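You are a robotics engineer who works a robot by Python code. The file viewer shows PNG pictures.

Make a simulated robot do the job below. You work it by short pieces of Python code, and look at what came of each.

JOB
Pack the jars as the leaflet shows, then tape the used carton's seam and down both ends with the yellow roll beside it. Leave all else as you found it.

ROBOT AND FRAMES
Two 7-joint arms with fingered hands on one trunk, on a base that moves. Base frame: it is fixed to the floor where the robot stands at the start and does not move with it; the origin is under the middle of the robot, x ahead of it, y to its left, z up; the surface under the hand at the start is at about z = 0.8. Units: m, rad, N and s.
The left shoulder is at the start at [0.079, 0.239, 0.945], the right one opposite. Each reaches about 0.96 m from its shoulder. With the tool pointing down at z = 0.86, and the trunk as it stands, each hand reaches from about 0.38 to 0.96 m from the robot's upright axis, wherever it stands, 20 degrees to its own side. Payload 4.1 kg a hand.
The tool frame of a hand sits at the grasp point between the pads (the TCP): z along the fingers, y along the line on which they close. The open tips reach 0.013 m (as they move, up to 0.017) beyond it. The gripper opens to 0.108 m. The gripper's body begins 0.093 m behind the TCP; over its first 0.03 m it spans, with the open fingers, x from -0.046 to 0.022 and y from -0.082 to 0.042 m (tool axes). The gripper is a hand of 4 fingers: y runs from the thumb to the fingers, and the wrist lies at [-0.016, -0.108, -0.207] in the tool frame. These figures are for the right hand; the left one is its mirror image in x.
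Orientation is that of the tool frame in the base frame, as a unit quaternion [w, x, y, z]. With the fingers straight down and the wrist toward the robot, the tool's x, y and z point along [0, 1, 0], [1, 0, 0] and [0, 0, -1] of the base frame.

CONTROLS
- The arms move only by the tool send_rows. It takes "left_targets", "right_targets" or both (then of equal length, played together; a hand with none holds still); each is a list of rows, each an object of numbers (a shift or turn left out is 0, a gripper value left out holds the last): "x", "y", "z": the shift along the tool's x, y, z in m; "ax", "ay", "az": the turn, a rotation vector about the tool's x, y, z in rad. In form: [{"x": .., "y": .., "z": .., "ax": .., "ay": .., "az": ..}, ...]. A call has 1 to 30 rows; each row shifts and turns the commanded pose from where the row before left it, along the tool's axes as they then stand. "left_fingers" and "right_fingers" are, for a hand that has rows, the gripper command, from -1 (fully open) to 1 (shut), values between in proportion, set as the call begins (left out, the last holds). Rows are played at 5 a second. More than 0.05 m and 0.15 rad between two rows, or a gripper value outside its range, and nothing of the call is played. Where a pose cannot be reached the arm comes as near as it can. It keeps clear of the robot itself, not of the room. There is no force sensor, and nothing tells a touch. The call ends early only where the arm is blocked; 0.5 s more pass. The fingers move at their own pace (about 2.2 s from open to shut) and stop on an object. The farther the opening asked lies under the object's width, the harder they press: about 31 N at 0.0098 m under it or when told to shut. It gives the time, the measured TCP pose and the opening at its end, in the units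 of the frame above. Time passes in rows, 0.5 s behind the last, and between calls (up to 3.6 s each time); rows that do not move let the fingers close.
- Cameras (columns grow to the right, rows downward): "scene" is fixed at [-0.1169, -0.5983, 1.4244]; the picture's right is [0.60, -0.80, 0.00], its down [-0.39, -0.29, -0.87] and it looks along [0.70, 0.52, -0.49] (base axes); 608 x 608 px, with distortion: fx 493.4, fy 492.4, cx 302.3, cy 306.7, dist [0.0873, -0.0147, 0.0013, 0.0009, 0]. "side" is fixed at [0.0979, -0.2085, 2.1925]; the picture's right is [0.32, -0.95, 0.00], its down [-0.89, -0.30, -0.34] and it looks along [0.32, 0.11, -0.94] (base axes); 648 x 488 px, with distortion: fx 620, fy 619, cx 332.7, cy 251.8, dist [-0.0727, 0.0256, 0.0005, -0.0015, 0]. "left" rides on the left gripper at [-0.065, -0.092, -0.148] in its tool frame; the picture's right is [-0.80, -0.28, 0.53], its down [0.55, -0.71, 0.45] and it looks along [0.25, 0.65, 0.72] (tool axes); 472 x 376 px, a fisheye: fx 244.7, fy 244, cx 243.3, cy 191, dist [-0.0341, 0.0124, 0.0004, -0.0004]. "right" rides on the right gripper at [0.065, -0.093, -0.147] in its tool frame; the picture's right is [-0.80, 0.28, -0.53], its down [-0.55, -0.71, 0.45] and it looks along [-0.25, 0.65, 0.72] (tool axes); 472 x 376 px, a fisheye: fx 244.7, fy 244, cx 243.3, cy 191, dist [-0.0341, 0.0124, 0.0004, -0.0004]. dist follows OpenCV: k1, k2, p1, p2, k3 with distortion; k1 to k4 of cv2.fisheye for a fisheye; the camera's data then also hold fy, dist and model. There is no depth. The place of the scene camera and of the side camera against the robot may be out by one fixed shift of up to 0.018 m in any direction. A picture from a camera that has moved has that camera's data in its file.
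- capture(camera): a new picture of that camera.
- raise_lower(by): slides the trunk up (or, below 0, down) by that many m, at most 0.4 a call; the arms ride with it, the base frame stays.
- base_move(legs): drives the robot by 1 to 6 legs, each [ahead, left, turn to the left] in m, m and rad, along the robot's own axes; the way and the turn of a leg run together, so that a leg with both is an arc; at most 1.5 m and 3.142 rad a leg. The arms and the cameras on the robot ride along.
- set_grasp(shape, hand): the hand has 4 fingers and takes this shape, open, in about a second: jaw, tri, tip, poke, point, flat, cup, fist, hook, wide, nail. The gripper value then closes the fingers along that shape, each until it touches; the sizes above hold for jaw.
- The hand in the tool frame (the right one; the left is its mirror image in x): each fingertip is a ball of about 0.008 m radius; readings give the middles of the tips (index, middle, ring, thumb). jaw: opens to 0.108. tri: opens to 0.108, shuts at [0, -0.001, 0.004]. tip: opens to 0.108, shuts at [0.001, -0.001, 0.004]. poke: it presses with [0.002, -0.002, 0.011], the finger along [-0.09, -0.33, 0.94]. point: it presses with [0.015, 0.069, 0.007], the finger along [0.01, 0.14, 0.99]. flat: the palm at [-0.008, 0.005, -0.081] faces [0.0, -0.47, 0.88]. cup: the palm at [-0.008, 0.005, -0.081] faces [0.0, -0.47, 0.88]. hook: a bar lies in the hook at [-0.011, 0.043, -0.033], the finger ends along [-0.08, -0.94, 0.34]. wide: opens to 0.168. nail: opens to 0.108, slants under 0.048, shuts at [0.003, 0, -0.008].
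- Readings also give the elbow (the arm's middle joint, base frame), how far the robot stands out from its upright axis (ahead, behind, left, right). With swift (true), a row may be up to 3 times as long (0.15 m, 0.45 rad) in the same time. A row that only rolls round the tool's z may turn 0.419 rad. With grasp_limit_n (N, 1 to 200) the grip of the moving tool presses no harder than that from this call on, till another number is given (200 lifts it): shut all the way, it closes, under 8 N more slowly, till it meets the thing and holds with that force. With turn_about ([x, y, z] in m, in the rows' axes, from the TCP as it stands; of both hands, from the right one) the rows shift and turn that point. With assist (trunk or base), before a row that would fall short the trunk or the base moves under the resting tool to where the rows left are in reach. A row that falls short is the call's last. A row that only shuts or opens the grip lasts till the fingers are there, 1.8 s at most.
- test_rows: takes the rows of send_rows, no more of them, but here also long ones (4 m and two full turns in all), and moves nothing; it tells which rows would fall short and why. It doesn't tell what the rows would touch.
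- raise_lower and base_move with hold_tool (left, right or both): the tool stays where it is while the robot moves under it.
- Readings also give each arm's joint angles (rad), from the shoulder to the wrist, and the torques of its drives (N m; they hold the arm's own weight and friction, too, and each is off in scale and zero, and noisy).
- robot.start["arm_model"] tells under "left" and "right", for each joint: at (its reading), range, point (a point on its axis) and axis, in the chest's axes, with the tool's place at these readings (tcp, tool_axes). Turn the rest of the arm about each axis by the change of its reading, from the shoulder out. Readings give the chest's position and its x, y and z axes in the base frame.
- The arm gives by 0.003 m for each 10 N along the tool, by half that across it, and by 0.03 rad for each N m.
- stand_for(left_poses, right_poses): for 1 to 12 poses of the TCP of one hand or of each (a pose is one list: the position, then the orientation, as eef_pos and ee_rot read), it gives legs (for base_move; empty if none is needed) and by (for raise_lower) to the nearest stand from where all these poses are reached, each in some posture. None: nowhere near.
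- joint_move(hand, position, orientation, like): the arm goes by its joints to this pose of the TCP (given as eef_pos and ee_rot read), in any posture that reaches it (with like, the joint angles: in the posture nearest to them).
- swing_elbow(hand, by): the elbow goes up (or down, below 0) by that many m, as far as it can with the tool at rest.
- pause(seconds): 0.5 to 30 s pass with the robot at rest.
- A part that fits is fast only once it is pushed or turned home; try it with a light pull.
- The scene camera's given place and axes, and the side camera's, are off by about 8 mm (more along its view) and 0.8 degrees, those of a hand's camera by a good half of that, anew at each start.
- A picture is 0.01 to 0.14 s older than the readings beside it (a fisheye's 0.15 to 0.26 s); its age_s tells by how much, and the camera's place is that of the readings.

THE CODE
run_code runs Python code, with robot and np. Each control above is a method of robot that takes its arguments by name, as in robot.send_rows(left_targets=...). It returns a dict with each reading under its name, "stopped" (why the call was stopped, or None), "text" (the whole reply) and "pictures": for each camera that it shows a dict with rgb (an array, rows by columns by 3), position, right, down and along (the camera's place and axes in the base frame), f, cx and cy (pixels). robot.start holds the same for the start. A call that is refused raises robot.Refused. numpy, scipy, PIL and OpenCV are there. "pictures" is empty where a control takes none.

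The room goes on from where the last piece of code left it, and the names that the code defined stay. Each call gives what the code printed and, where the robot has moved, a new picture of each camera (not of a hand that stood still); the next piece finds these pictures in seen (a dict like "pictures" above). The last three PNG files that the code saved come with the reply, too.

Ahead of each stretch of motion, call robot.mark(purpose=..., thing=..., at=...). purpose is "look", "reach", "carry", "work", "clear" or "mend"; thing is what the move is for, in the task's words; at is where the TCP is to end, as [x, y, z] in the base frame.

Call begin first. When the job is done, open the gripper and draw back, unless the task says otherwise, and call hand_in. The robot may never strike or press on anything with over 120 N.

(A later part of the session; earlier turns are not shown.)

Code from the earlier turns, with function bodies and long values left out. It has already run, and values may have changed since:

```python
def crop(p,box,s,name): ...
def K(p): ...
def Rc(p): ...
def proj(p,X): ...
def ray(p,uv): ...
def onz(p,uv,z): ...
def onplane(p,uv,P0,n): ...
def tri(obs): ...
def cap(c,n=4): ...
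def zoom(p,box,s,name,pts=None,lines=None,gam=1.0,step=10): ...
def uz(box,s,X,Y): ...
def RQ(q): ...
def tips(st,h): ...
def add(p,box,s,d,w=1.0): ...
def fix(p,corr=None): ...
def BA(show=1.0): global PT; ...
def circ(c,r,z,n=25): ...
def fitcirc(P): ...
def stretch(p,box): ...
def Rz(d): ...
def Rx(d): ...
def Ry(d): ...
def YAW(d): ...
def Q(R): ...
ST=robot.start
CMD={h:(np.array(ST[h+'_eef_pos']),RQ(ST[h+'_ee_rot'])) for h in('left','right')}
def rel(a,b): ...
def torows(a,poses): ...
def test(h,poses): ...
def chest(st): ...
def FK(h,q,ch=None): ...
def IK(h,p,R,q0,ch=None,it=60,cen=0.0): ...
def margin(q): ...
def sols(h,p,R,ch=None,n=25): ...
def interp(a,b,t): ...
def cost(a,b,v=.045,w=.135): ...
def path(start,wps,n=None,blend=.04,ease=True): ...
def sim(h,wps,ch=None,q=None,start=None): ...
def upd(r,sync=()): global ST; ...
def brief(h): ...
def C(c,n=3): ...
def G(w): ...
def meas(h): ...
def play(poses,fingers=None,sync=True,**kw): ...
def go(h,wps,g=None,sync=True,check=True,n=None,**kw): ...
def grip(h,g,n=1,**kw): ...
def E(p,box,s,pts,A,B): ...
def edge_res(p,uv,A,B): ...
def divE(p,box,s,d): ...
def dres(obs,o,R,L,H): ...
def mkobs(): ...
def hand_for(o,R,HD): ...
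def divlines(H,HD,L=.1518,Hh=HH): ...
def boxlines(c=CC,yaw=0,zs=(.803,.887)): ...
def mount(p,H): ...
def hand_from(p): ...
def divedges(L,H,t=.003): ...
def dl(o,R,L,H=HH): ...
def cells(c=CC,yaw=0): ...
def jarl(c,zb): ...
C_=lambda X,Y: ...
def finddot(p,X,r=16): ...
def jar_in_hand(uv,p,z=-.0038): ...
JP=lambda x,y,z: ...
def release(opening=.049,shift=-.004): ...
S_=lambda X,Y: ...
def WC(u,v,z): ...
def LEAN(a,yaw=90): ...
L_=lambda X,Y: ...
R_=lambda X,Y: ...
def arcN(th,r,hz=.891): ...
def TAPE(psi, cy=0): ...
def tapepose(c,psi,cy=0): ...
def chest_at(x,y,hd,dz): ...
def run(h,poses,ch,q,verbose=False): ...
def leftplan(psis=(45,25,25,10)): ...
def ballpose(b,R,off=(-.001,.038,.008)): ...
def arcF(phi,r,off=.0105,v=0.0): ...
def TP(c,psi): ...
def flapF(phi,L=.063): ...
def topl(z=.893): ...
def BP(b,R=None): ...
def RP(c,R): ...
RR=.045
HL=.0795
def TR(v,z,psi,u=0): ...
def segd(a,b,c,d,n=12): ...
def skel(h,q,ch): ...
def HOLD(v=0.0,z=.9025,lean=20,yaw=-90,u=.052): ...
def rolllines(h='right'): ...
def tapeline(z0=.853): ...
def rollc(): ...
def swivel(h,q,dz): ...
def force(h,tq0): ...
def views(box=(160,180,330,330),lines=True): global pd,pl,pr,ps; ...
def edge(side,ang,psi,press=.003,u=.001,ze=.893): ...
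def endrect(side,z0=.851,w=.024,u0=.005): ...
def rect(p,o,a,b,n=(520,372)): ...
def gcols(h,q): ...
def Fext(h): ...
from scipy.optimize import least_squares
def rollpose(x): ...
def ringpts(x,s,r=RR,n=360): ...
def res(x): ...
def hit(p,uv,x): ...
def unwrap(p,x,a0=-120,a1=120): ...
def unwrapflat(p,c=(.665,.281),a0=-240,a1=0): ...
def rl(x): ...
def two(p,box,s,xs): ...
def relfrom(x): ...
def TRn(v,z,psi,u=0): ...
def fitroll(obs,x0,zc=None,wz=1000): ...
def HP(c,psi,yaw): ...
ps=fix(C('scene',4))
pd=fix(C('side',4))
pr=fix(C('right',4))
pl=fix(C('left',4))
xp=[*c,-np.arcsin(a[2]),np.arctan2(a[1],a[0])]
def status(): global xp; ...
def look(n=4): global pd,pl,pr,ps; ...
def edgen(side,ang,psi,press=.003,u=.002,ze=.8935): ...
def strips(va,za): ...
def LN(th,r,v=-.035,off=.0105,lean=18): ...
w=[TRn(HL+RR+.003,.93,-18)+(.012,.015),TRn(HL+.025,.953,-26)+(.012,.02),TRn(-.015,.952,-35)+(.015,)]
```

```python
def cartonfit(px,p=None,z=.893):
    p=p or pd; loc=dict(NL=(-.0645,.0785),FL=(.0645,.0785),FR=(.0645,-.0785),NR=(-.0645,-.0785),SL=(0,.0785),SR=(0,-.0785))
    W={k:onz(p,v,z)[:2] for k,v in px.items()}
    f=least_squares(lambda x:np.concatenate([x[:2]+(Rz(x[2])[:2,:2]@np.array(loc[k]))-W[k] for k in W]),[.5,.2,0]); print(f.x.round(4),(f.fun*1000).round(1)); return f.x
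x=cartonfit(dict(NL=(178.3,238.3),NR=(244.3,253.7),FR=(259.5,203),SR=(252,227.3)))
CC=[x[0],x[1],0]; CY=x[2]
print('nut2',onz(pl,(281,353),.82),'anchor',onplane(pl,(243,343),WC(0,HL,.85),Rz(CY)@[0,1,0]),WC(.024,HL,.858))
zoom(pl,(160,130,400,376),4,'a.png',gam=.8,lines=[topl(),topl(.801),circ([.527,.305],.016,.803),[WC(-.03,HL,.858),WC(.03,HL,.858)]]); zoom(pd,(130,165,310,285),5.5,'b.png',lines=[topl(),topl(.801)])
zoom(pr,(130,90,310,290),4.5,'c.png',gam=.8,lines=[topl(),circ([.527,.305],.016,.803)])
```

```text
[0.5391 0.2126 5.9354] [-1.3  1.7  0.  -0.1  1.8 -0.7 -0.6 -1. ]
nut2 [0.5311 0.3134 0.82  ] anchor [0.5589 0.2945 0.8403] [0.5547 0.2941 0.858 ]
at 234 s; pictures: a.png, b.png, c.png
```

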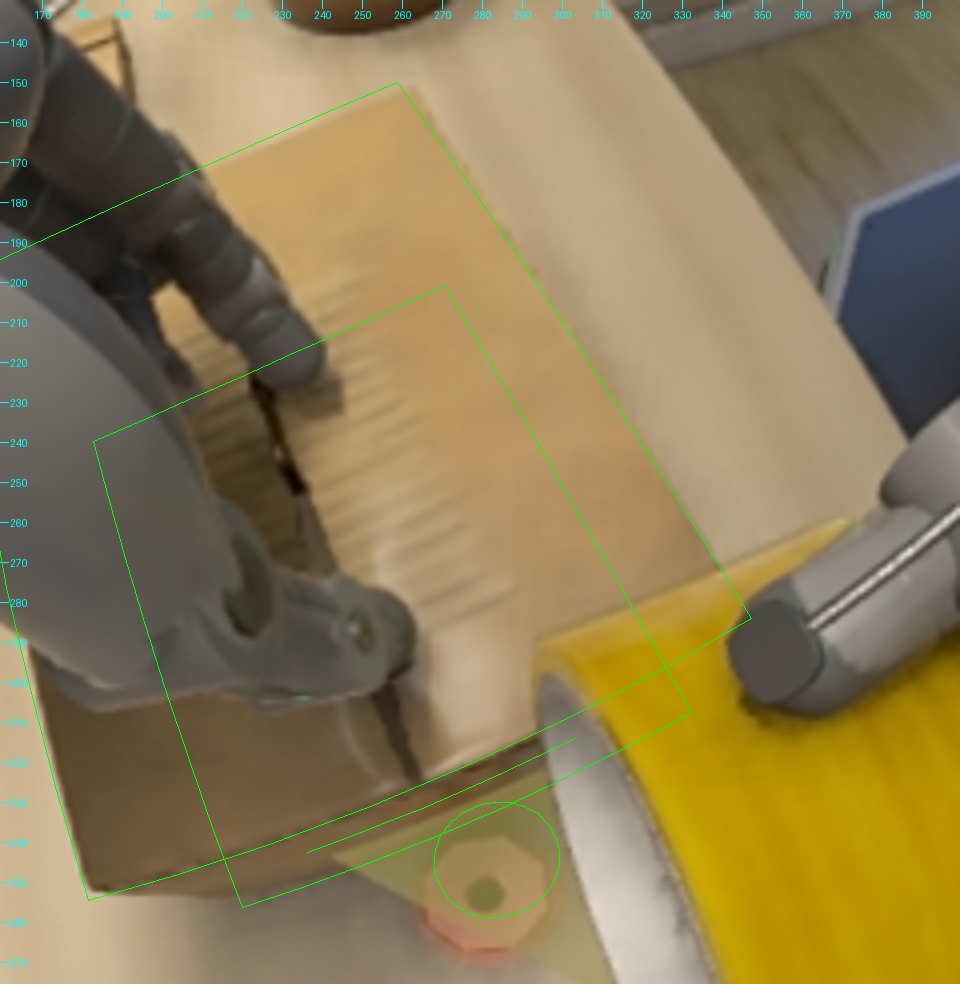

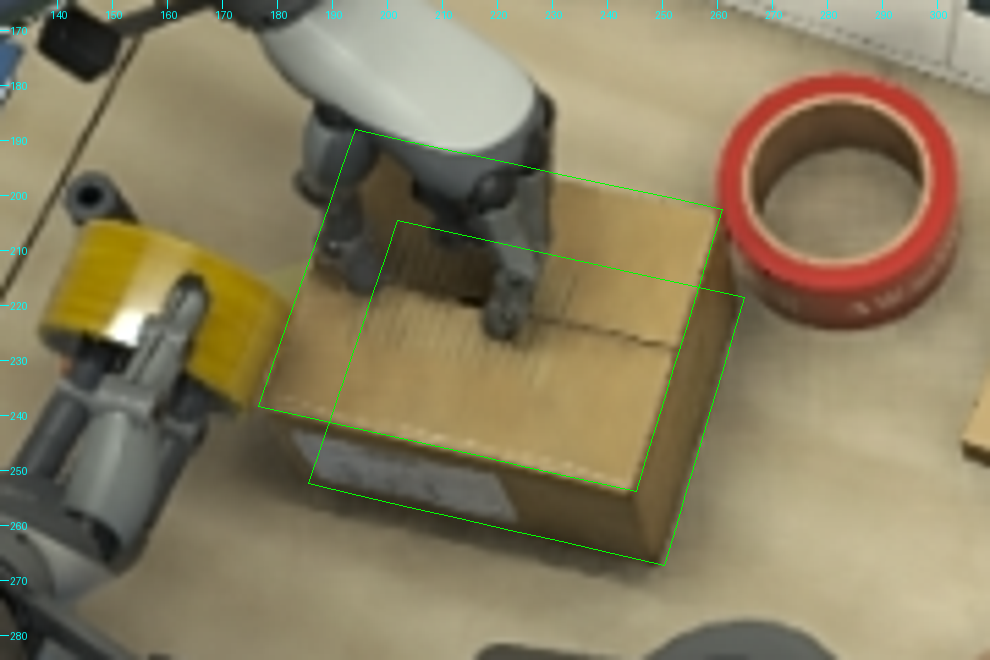

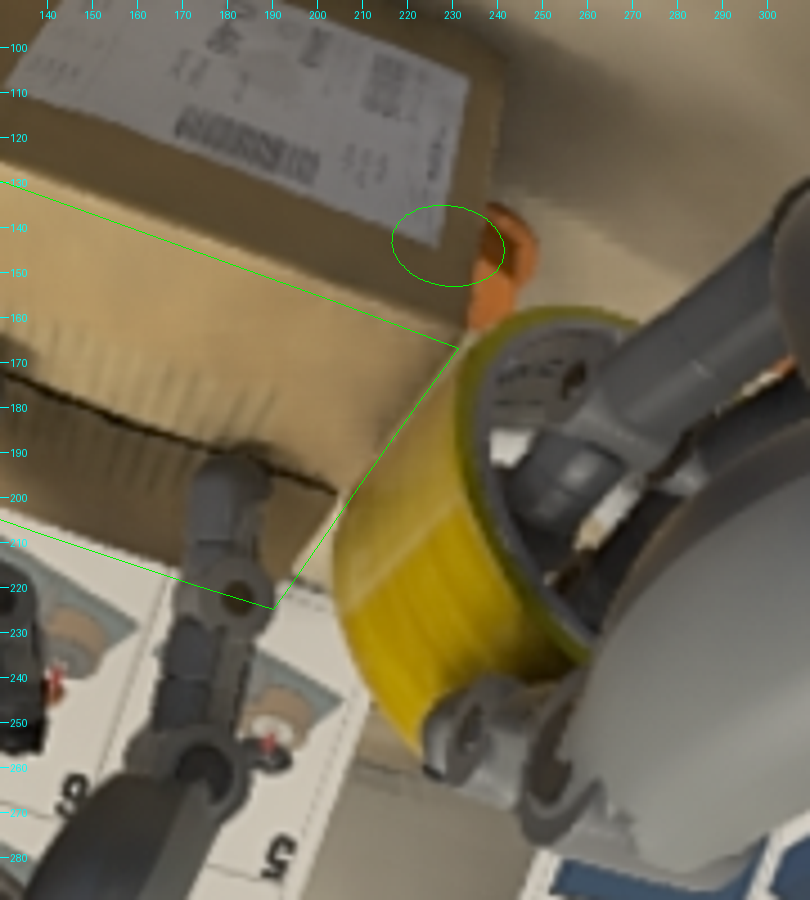

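```python
CC=[.538,.2135,0]; CY=5.5
upd(ST,sync=('left','right'))
p0,R0_=CMD['left']; c0=np.array([CC[0],CC[1],0]); c1=np.array([.478-.006,.195-.003,0]); Rd=Rz(-5.5)
p1=c1+Rd@(p0-c0)-[0,0,.006]; pm=p0+[-.008,-.008,-.006]
robot.mark(purpose='mend',thing='carton',at=p1.tolist())
go('left',[(p0-[0,0,.006],R0_,.006,.001),(pm,R0_,.008,.004),(p1,Rd@R0_,.011)],sync=False)
status(); look(4); print(tips(ST,'left'))
CC=[.478,.195,0]; CY=0
zoom(pl,(180,130,420,376),4,'a.png',gam=.8,lines=[topl()]); zoom(pd,(130,185,290,305),6,'b.png',lines=[topl(),topl(.801)]); zoom(pr,(130,90,310,290),4.5,'c.png',gam=.8,lines=[topl()])
```

```text
left t 236.3 pos [0.4668, 0.2123, 0.9078] err mm [2.2 4.9 2.6] rot err deg [-0.1 -0.1 -0.1] w 0.0329 q [1.169, 0.841, -1.1, 1.499, 2.1, -1.318, -0.754] elbow [0.2809, 0.5111, 1.1491] stopped None
roll uvz [-0.0506  0.1207  0.915 ] FR [ 0.5 -3.1  1.7] FL [ 6.2  0.7 17.4] [[0.0081, 0.0102, 0.0023], [-0.01, 0.0041, 0.003], [-0.0268, 0.0082, -0.0012], [0.001, -0.0119, 0.0011]]
[[0.4637 0.1868 0.9033]
 [0.4941 0.2152 0.9522]
 [0.5133 0.2164 0.9541]
 [0.4683 0.235  0.9044]]
at 236 s; pictures: scene, left, side, a.png, b.png, c.png
```

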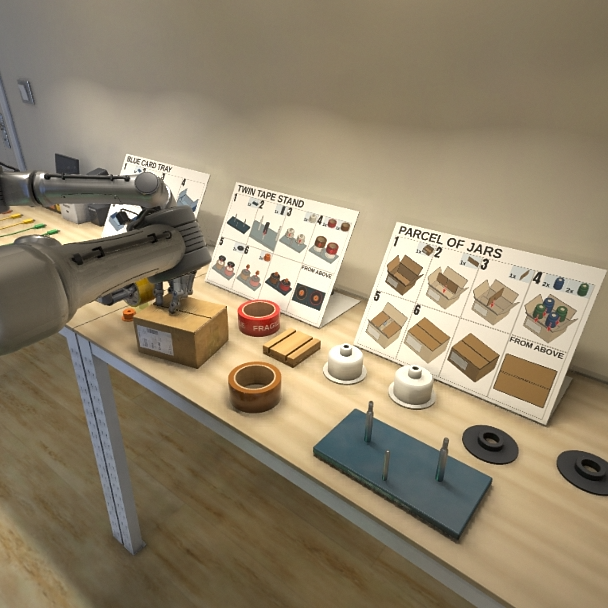

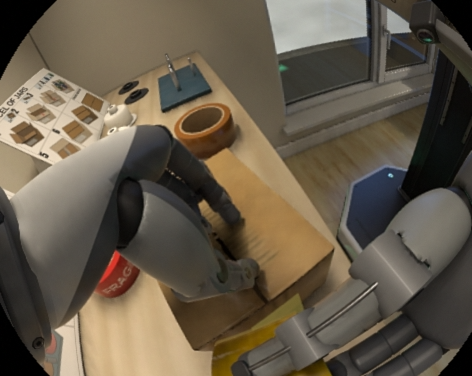

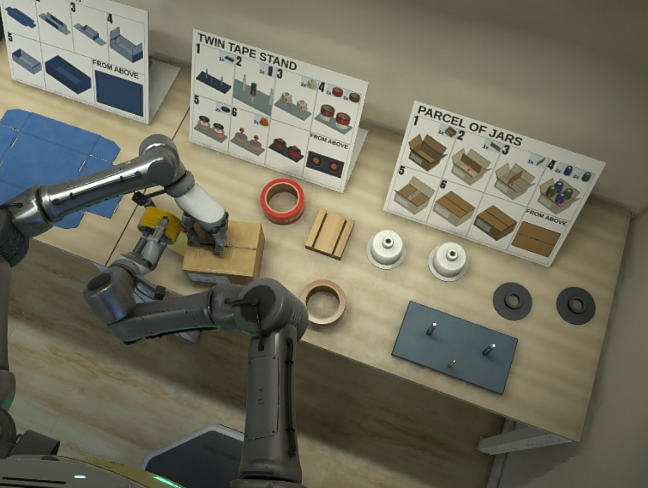

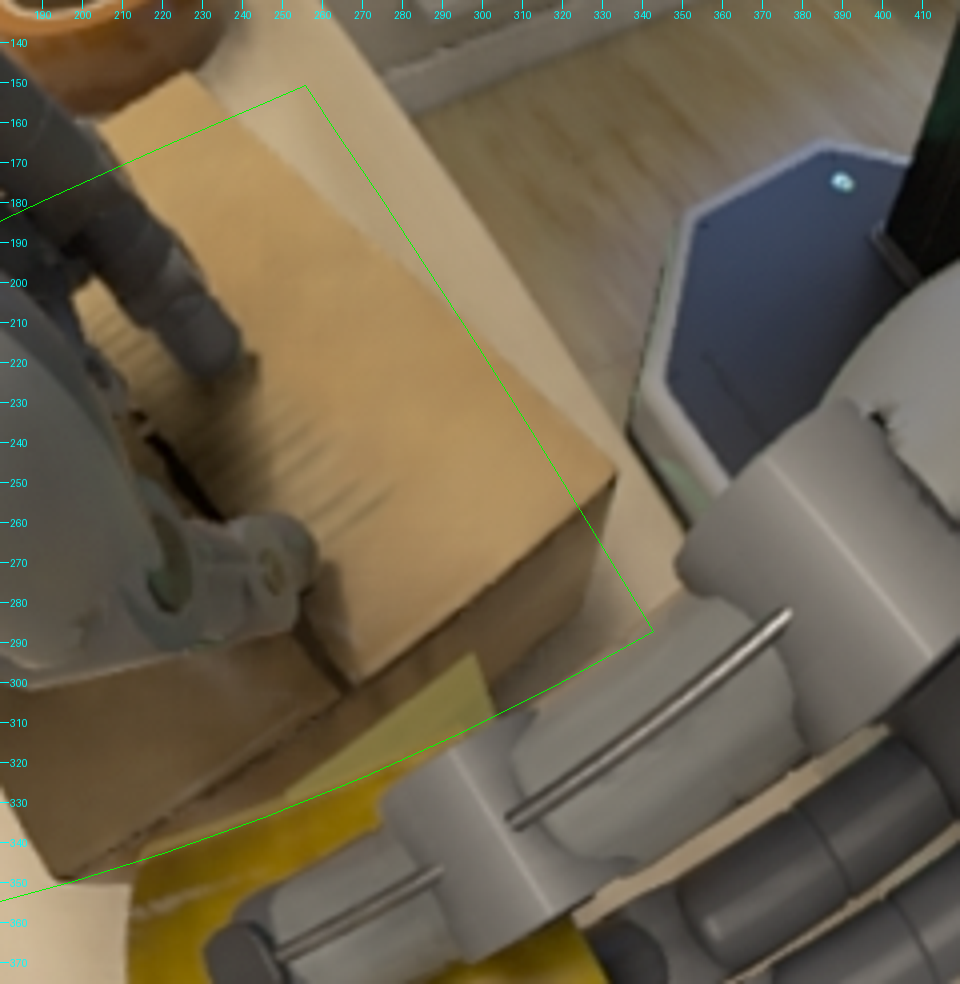

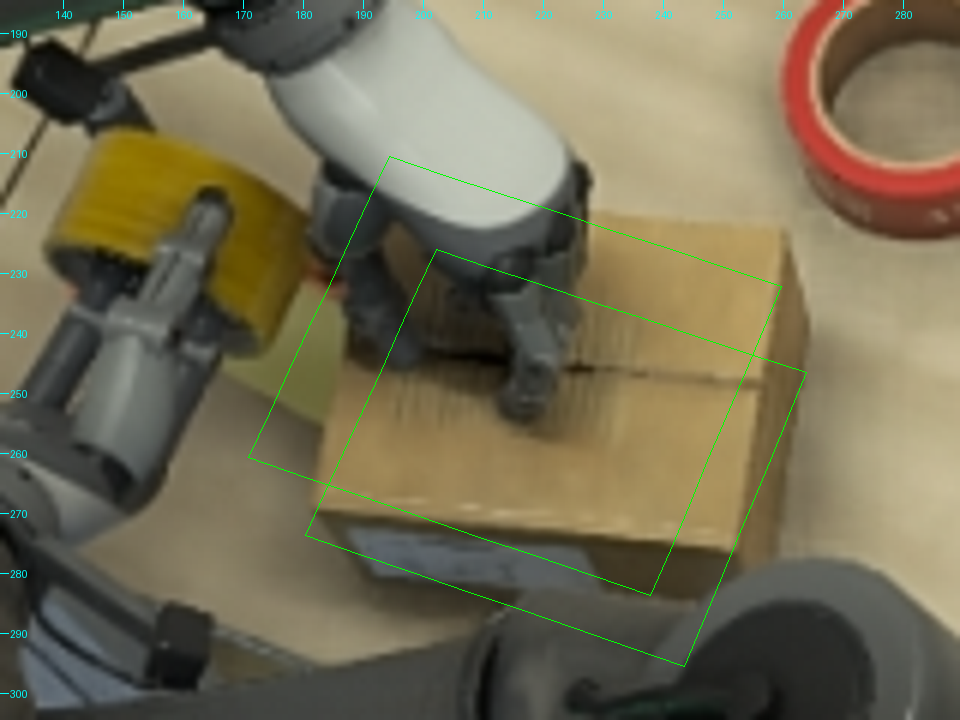

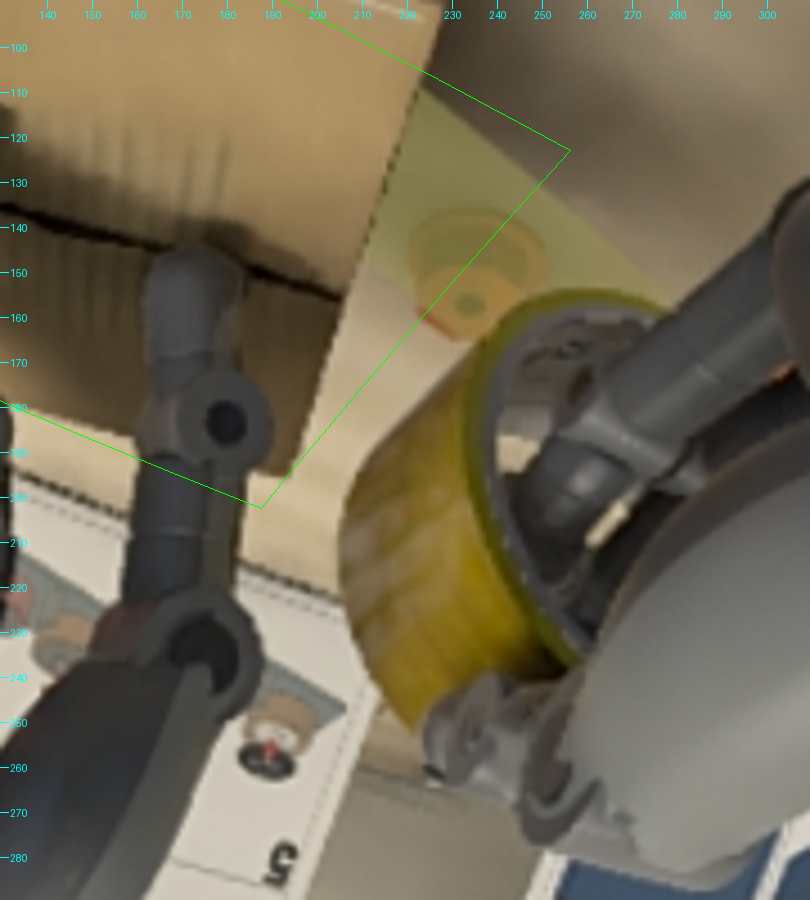

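```python
x=cartonfit(dict(NL=(181.5,268.5),NR=(252,276.3),FR=(260.3,222.5),SR=(256.5,248.7)))
CC=[x[0],x[1],0]; CY=x[2]
print('anchor',[(Rz(-CY)@(onplane(pl,q,WC(0,HL,.85),Rz(CY)@[0,1,0])-np.array([CC[0],CC[1],0]))).round(4) for q in [(298,293),(251,328)]])
print(CMD['left'][0],meas('left')[0])
zoom(pl,(180,130,420,376),4,'a.png',gam=.8,lines=[topl(),topl(.801)]); zoom(ps,(105,255,290,375),5.4,'c.png',gam=.8,lines=[topl(),topl(.801)])
qr=np.array(ST['right_joint angles']); ql=np.array(ST['left_joint angles'])
for hv in (0.0,.03):
  for yw in (-90,-103):
    ql2=run('left',[HOLD(hv,.93,u=.03,yaw=yw),HOLD(hv,.9025,u=.051,yaw=yw)],None,ql,True)[-1][2]
    tp=[TRn(HL+RR+.02,.93,-18),TRn(HL+.025,.953,-26),TRn(-.015,.952,-35),TRn(-HL-.02,.952,-40),TRn(-HL-RR-.005,.9,-40),TRn(-HL-RR-.005,.85,-40)]
    o=run('right',tp,None,qr,hv==0 and yw==-90)
    print(np.round([min(segd(*a,*b) for a in skel('right',x[2],None) for b in skel('left',ql2,None)) for x in o],2))
```

```text
[ 0.485   0.1836 12.9978] [-0.2 -0.4  0.2  0.5  0.5 -0.5 -0.5  0.4]
anchor [array([-0.0282,  0.0795,  0.856 ]), array([0.0214, 0.0795, 0.8534])]
[0.4646 0.2074 0.9052] [0.4668 0.2123 0.9078]
left [0.518 0.191 0.933] [ 1.19  0.81 -1.06  1.43  2.01 -1.21 -0.51] margin 0.76 err 0.000 elbow [0.29 0.5  1.15]
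left [0.539 0.196 0.905] [ 1.16  0.73 -1.02  1.29  1.97 -1.25 -0.59] margin 0.78 err 0.000 elbow [0.3  0.48 1.13]
right [0.457 0.298 0.962] [ 1.49  0.14 -1.73  1.79  0.34 -1.34 -0.85] margin 0.54 err 0.000 elbow [ 0.33 -0.08  1.16]
right [0.467 0.255 0.981] [ 1.42  0.3  -1.68  1.93  0.24 -1.28 -0.81] margin 0.59 err 0.000 elbow [ 0.34 -0.14  1.15]
right [0.495 0.135 0.975] [ 1.25  0.64 -1.64  2.09  0.04 -1.06 -0.78] margin 0.43 err 0.000 elbow [ 0.31 -0.29  1.13]
right [0.514 0.051 0.972] [ 1.12  0.87 -1.57  2.12 -0.04 -0.83 -0.78] margin 0.40 err 0.000 elbow [ 0.26 -0.37  1.12]
right [0.521 0.022 0.92 ] [ 0.98  0.88 -1.53  2.02 -0.16 -0.72 -0.8 ] margin 0.44 err 0.000 elbow [ 0.24 -0.39  1.09]
right [0.521 0.022 0.87 ] [ 0.86  0.82 -1.5   1.91 -0.25 -0.66 -0.8 ] margin 0.60 err 0.000 elbow [ 0.22 -0.38  1.04]
[0.16 0.15 0.2  0.25 0.27 0.28]
left [0.518 0.191 0.933] [ 1.19  0.74 -1.    1.28  2.09 -1.37 -0.78] margin 0.66 err 0.000 elbow [0.3  0.48 1.14]
left [0.539 0.195 0.905] [ 1.17  0.65 -0.96  1.12  2.04 -1.43 -0.87] margin 0.60 err 0.000 elbow [0.31 0.45 1.12]
[0.17 0.17 0.2  0.25 0.27 0.28]
left [0.512 0.22  0.933] [ 1.17  0.87 -1.05  1.46  2.03 -1.22 -0.54] margin 0.75 err 0.000 elbow [0.28 0.52 1.15]
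left [0.532 0.225 0.905] [ 1.13  0.79 -1.01  1.32  1.99 -1.27 -0.62] margin 0.76 err 0.000 elbow [0.29 0.5  1.13]
[0.16 0.16 0.21 0.27 0.29 0.3 ]
left [0.512 0.22  0.933] [ 1.17  0.79 -1.    1.31  2.11 -1.38 -0.8 ] margin 0.65 err 0.000 elbow [0.29 0.5  1.14]
left [0.532 0.225 0.905] [ 1.15  0.71 -0.96  1.16  2.06 -1.44 -0.89] margin 0.59 err 0.000 elbow [0.3  0.47 1.13]
[0.17 0.18 0.21 0.27 0.29 0.3 ]
at 236 s; pictures: a.png, c.png
```

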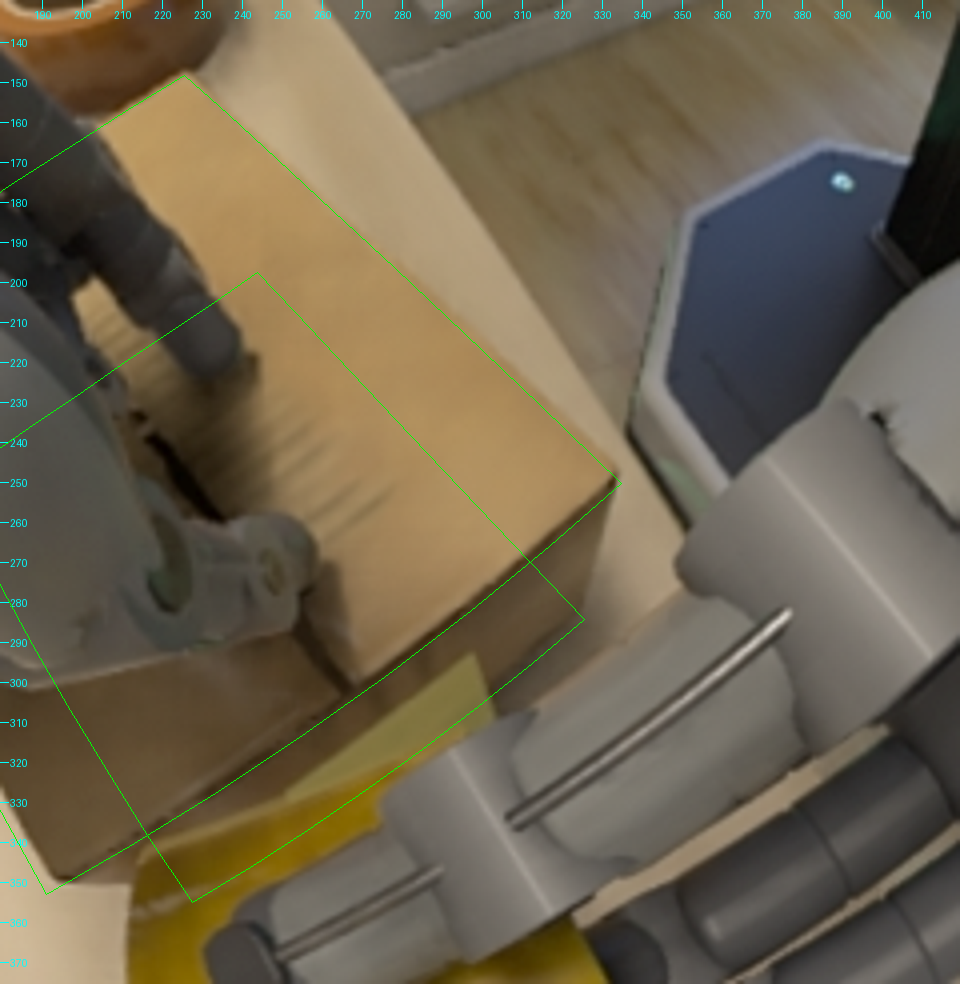

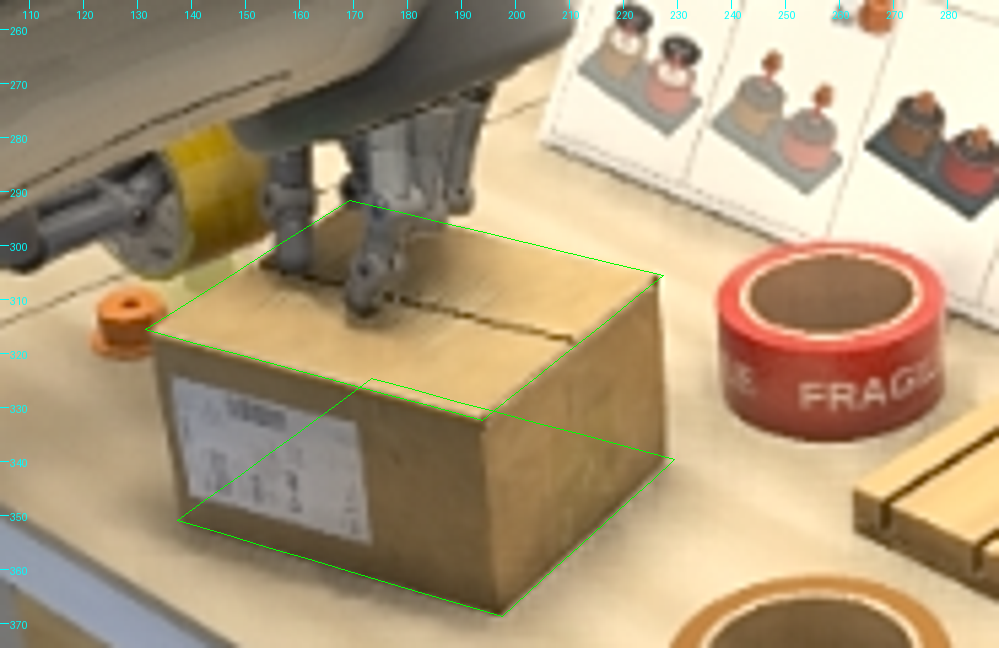

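```python
p0,R0_=CMD['left']
w=[(p0+[0,0,.024],R0_,.012,.006),HOLD(.025,.926,u=.05)+(.03,.008),HOLD(.025,.897,u=.051)+(.007,)]
robot.mark(purpose='reach',thing='carton',at=w[-1][0].tolist())
go('left',w,sync=False)
status(); look(3); print(tips(ST,'left'))
zoom(pl,(180,100,460,376),3.4,'a.png',gam=.8,lines=[topl()]); zoom(pd,(130,185,290,305),6,'b.png',lines=[topl(),topl(.801)])
```

```text
left t 238.6 pos [0.5324, 0.2226, 0.9081] err mm [-0.7  2.3  8.4] rot err deg [ 0.5  0.2 -0.1] w 0.0364 q [1.192, 0.801, -1.096, 1.309, 2.053, -1.234, -0.634] elbow [0.288, 0.4978, 1.1491] stopped None
roll uvz [0.0215 0.1444 0.916 ] FR [ 0.4 -2.5  2.4] FL [-5.7 -0.  30.5] [[0.0071, 0.0095, 0.0023], [-0.0117, 0.005, 0.003], [-0.0267, 0.0069, -0.0009], [0.001, -0.0119, 0.0011]]
[[0.5353 0.1989 0.904 ]
 [0.5577 0.2322 0.9527]
 [0.5757 0.2388 0.9548]
 [0.5278 0.2483 0.9052]]
at 239 s; pictures: scene, left, side, a.png, b.png
```

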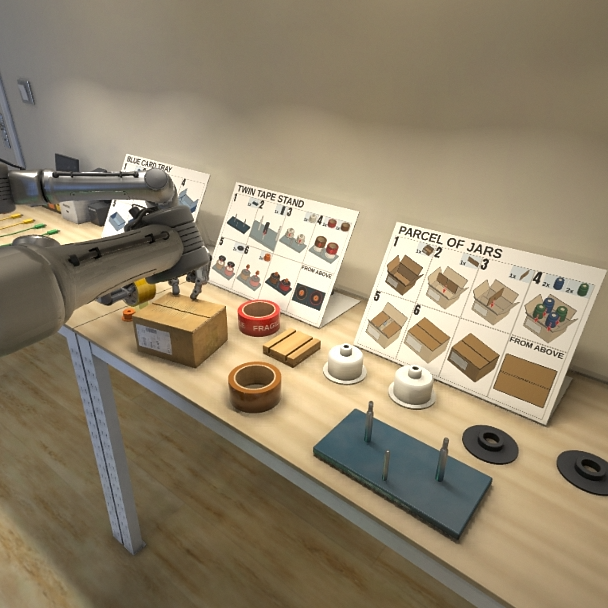

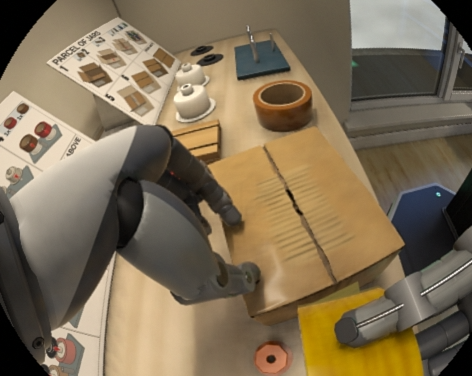

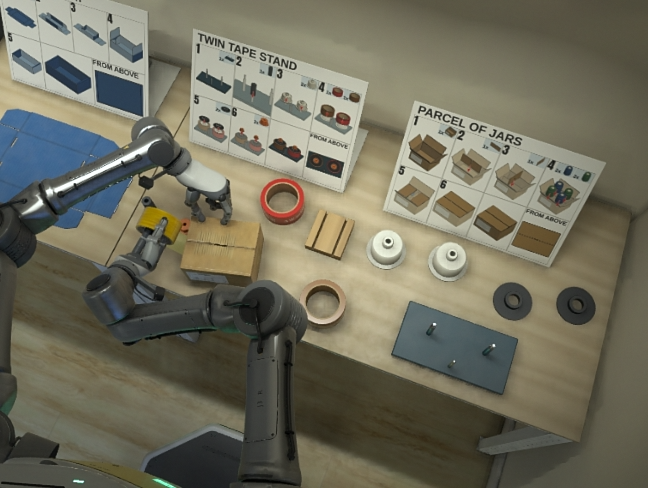

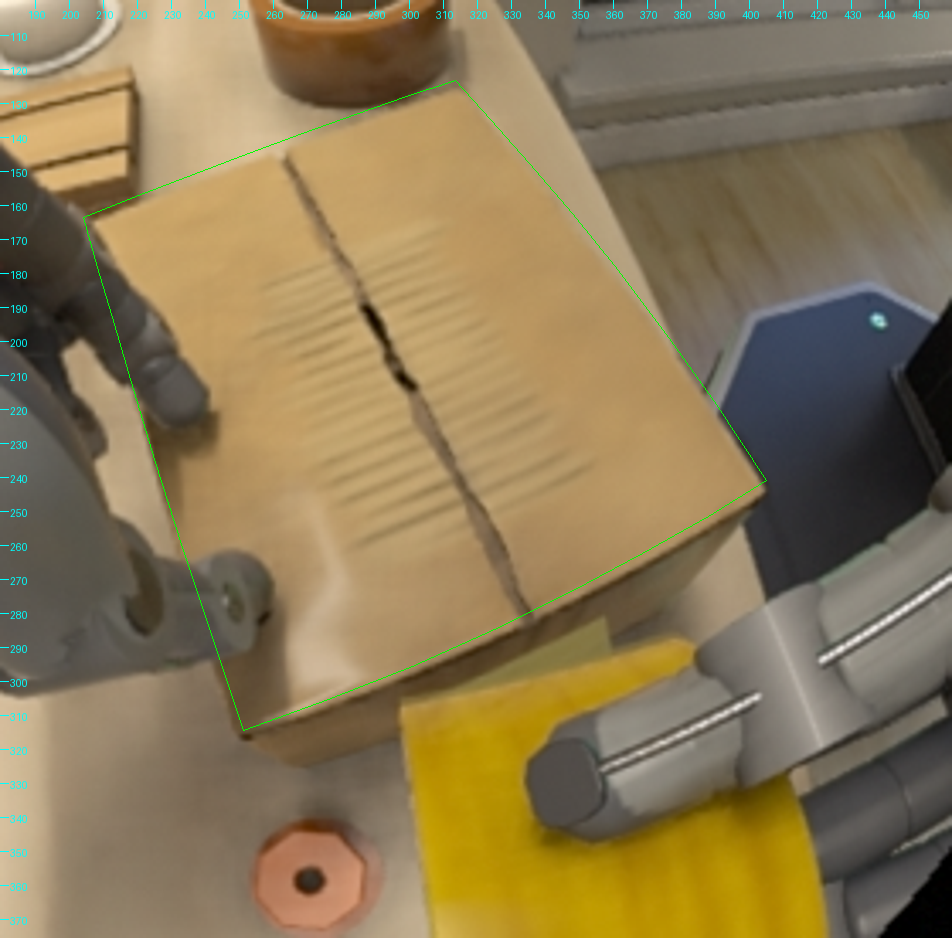

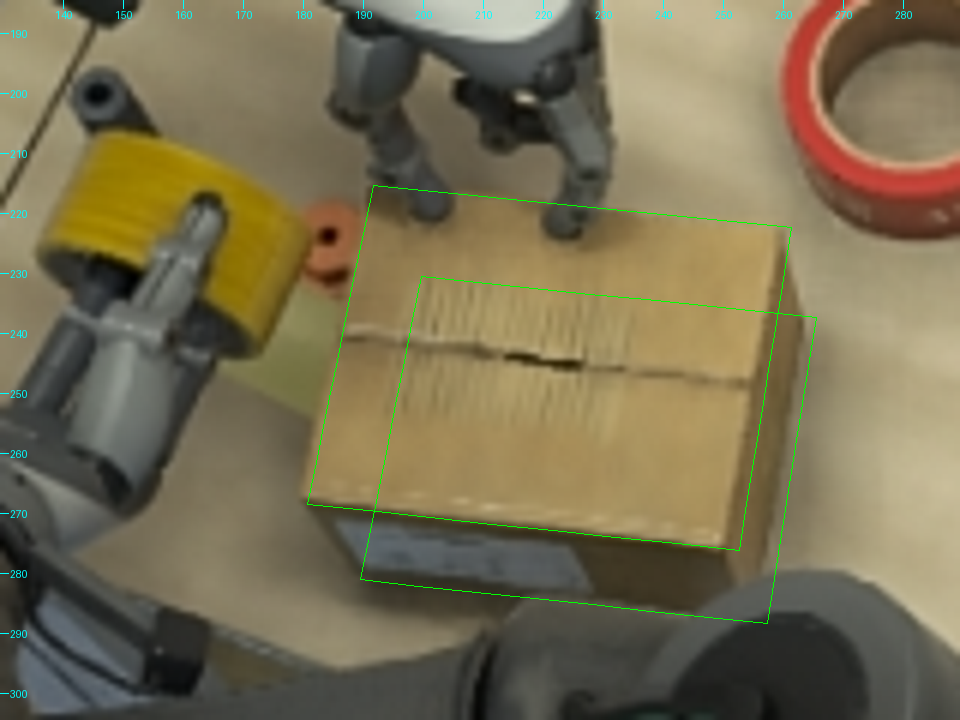

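```python
CC=[.4848,.1865,0]; CY=13
w=[TRn(HL+RR+.008,.94,-19,-.001)+(.012,.015),TRn(HL+.02,.955,-26,-.002)+(.012,.02),TRn(-.02,.953,-35,-.002)+(.015,)]
robot.mark(purpose='work',thing='tape over the left edge',at=w[-1][0].tolist())
go('right',w,sync=True)
status(); look(6)
zoom(pl,(180,40,440,340),3.3,'a.png',gam=.8); zoom(pd,(165,195,285,305),8,'b.png'); zoom(ps,(110,255,245,375),7,'c.png',gam=.8)
```

```text
right t 242.1 pos [0.4953, 0.1324, 0.9771] err mm [ 1.8 -0.3  1.4] rot err deg [ 0.1  0.3 -0.2] w 0.0066 q [1.304, 0.654, -1.695, 2.091, 0.04, -1.044, -0.717] elbow [0.3162, -0.2874, 1.1516] stopped None
roll uvz [-0.0003 -0.0206  0.9545] FR [-2.1 -0.   2.2] FL [-0.2 -2.  29.5] [[0.0073, 0.0106, 0.0028], [-0.01, 0.0042, 0.003], [-0.0259, 0.0084, -0.0006], [0.0017, -0.012, 0.0021]]
at 242 s; pictures: scene, right, side, a.png, b.png, c.png
```

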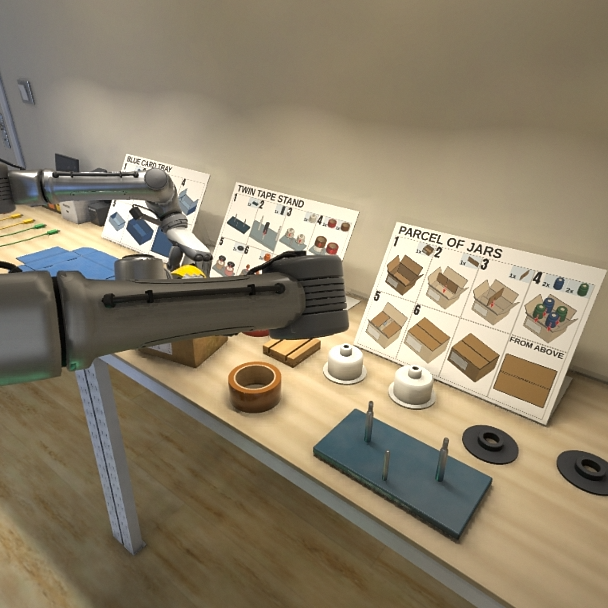

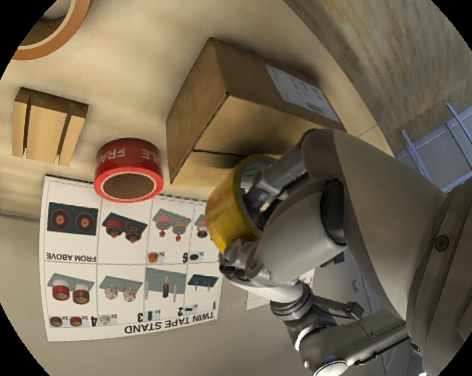

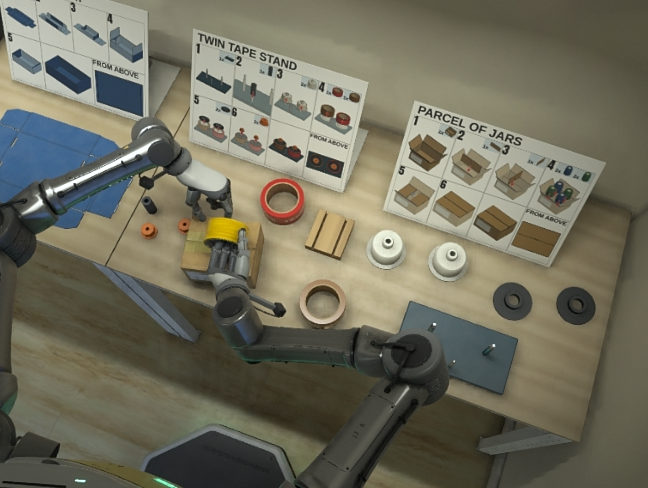

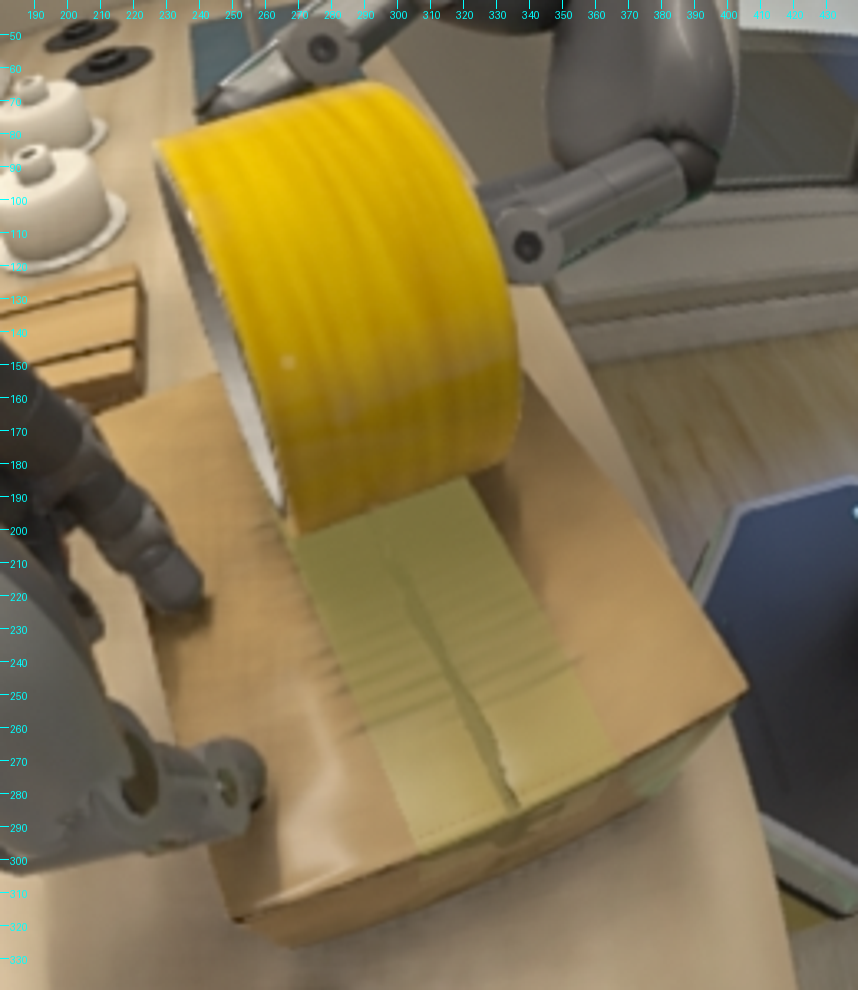

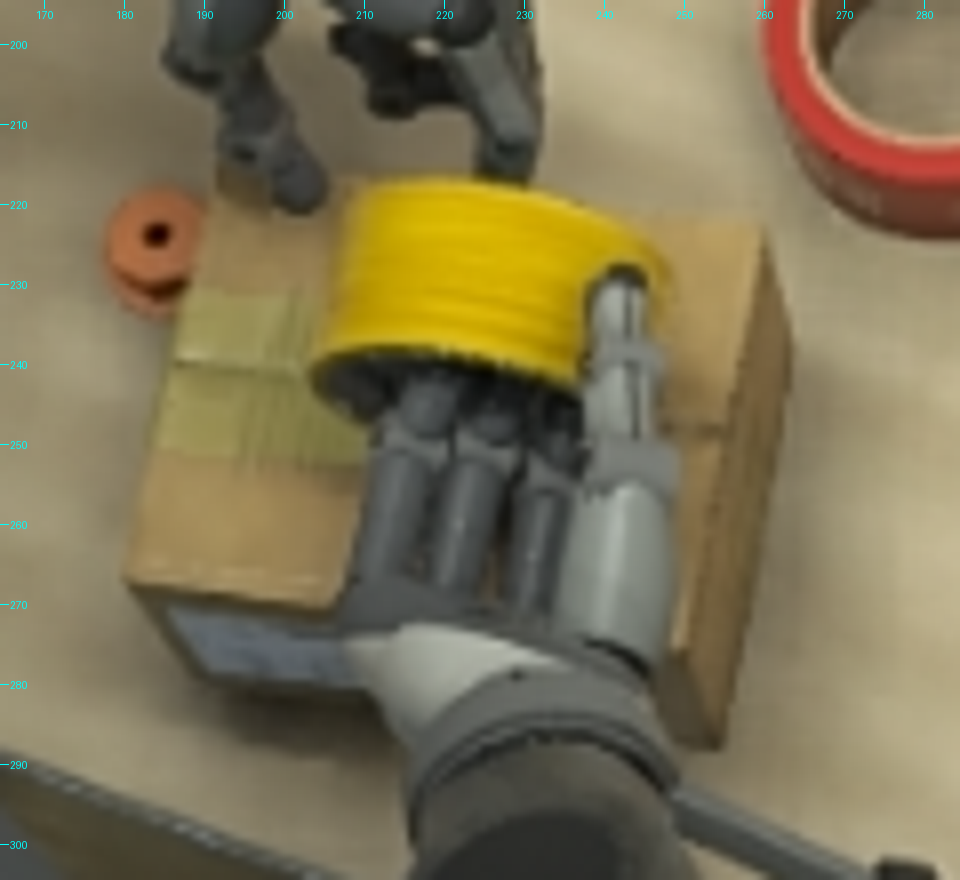

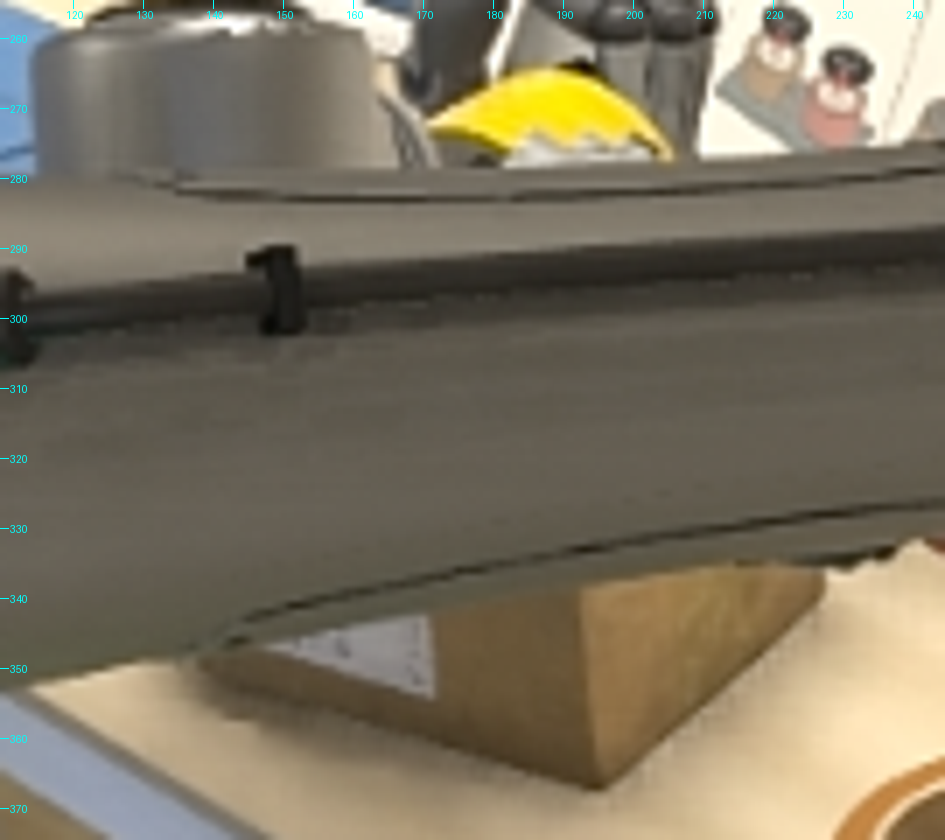

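```python
w=[TRn(-.022,.9365,-35,-.002)+(.006,.002),TRn(-.068,.9365,-37,-.002)+(.009,)]
robot.mark(purpose='work',thing='tape along the seam',at=w[-1][0].tolist())
go('right',w,sync=False)
status(); look(6)
zoom(pl,(180,40,440,340),3.3,'a.png',gam=.8); zoom(pd,(165,195,285,305),8,'b.png'); zoom(pr,(130,60,310,290),4,'c.png',gam=.8,lines=rl(xp)+[topl()])
```

```text
right t 244.4 pos [0.5052, 0.084, 0.9608] err mm [ 0.7 -1.1  2.8] rot err deg [ 0.5 -0.1 -0. ] w 0.0064 q [1.216, 0.773, -1.682, 2.093, -0.061, -0.922, -0.703] elbow [0.29, -0.3367, 1.1366] stopped None
roll uvz [-0.0015 -0.0691  0.9396] FR [-0.1  1.3  6.6] FL [ 0.8 -1.4 28.7] [[0.0087, 0.011, 0.0031], [-0.0104, 0.0044, 0.0033], [-0.0269, 0.0063, -0.0029], [0.0011, -0.0117, 0.0023]]
at 244 s; pictures: scene, right, side, a.png, b.png, c.png
```

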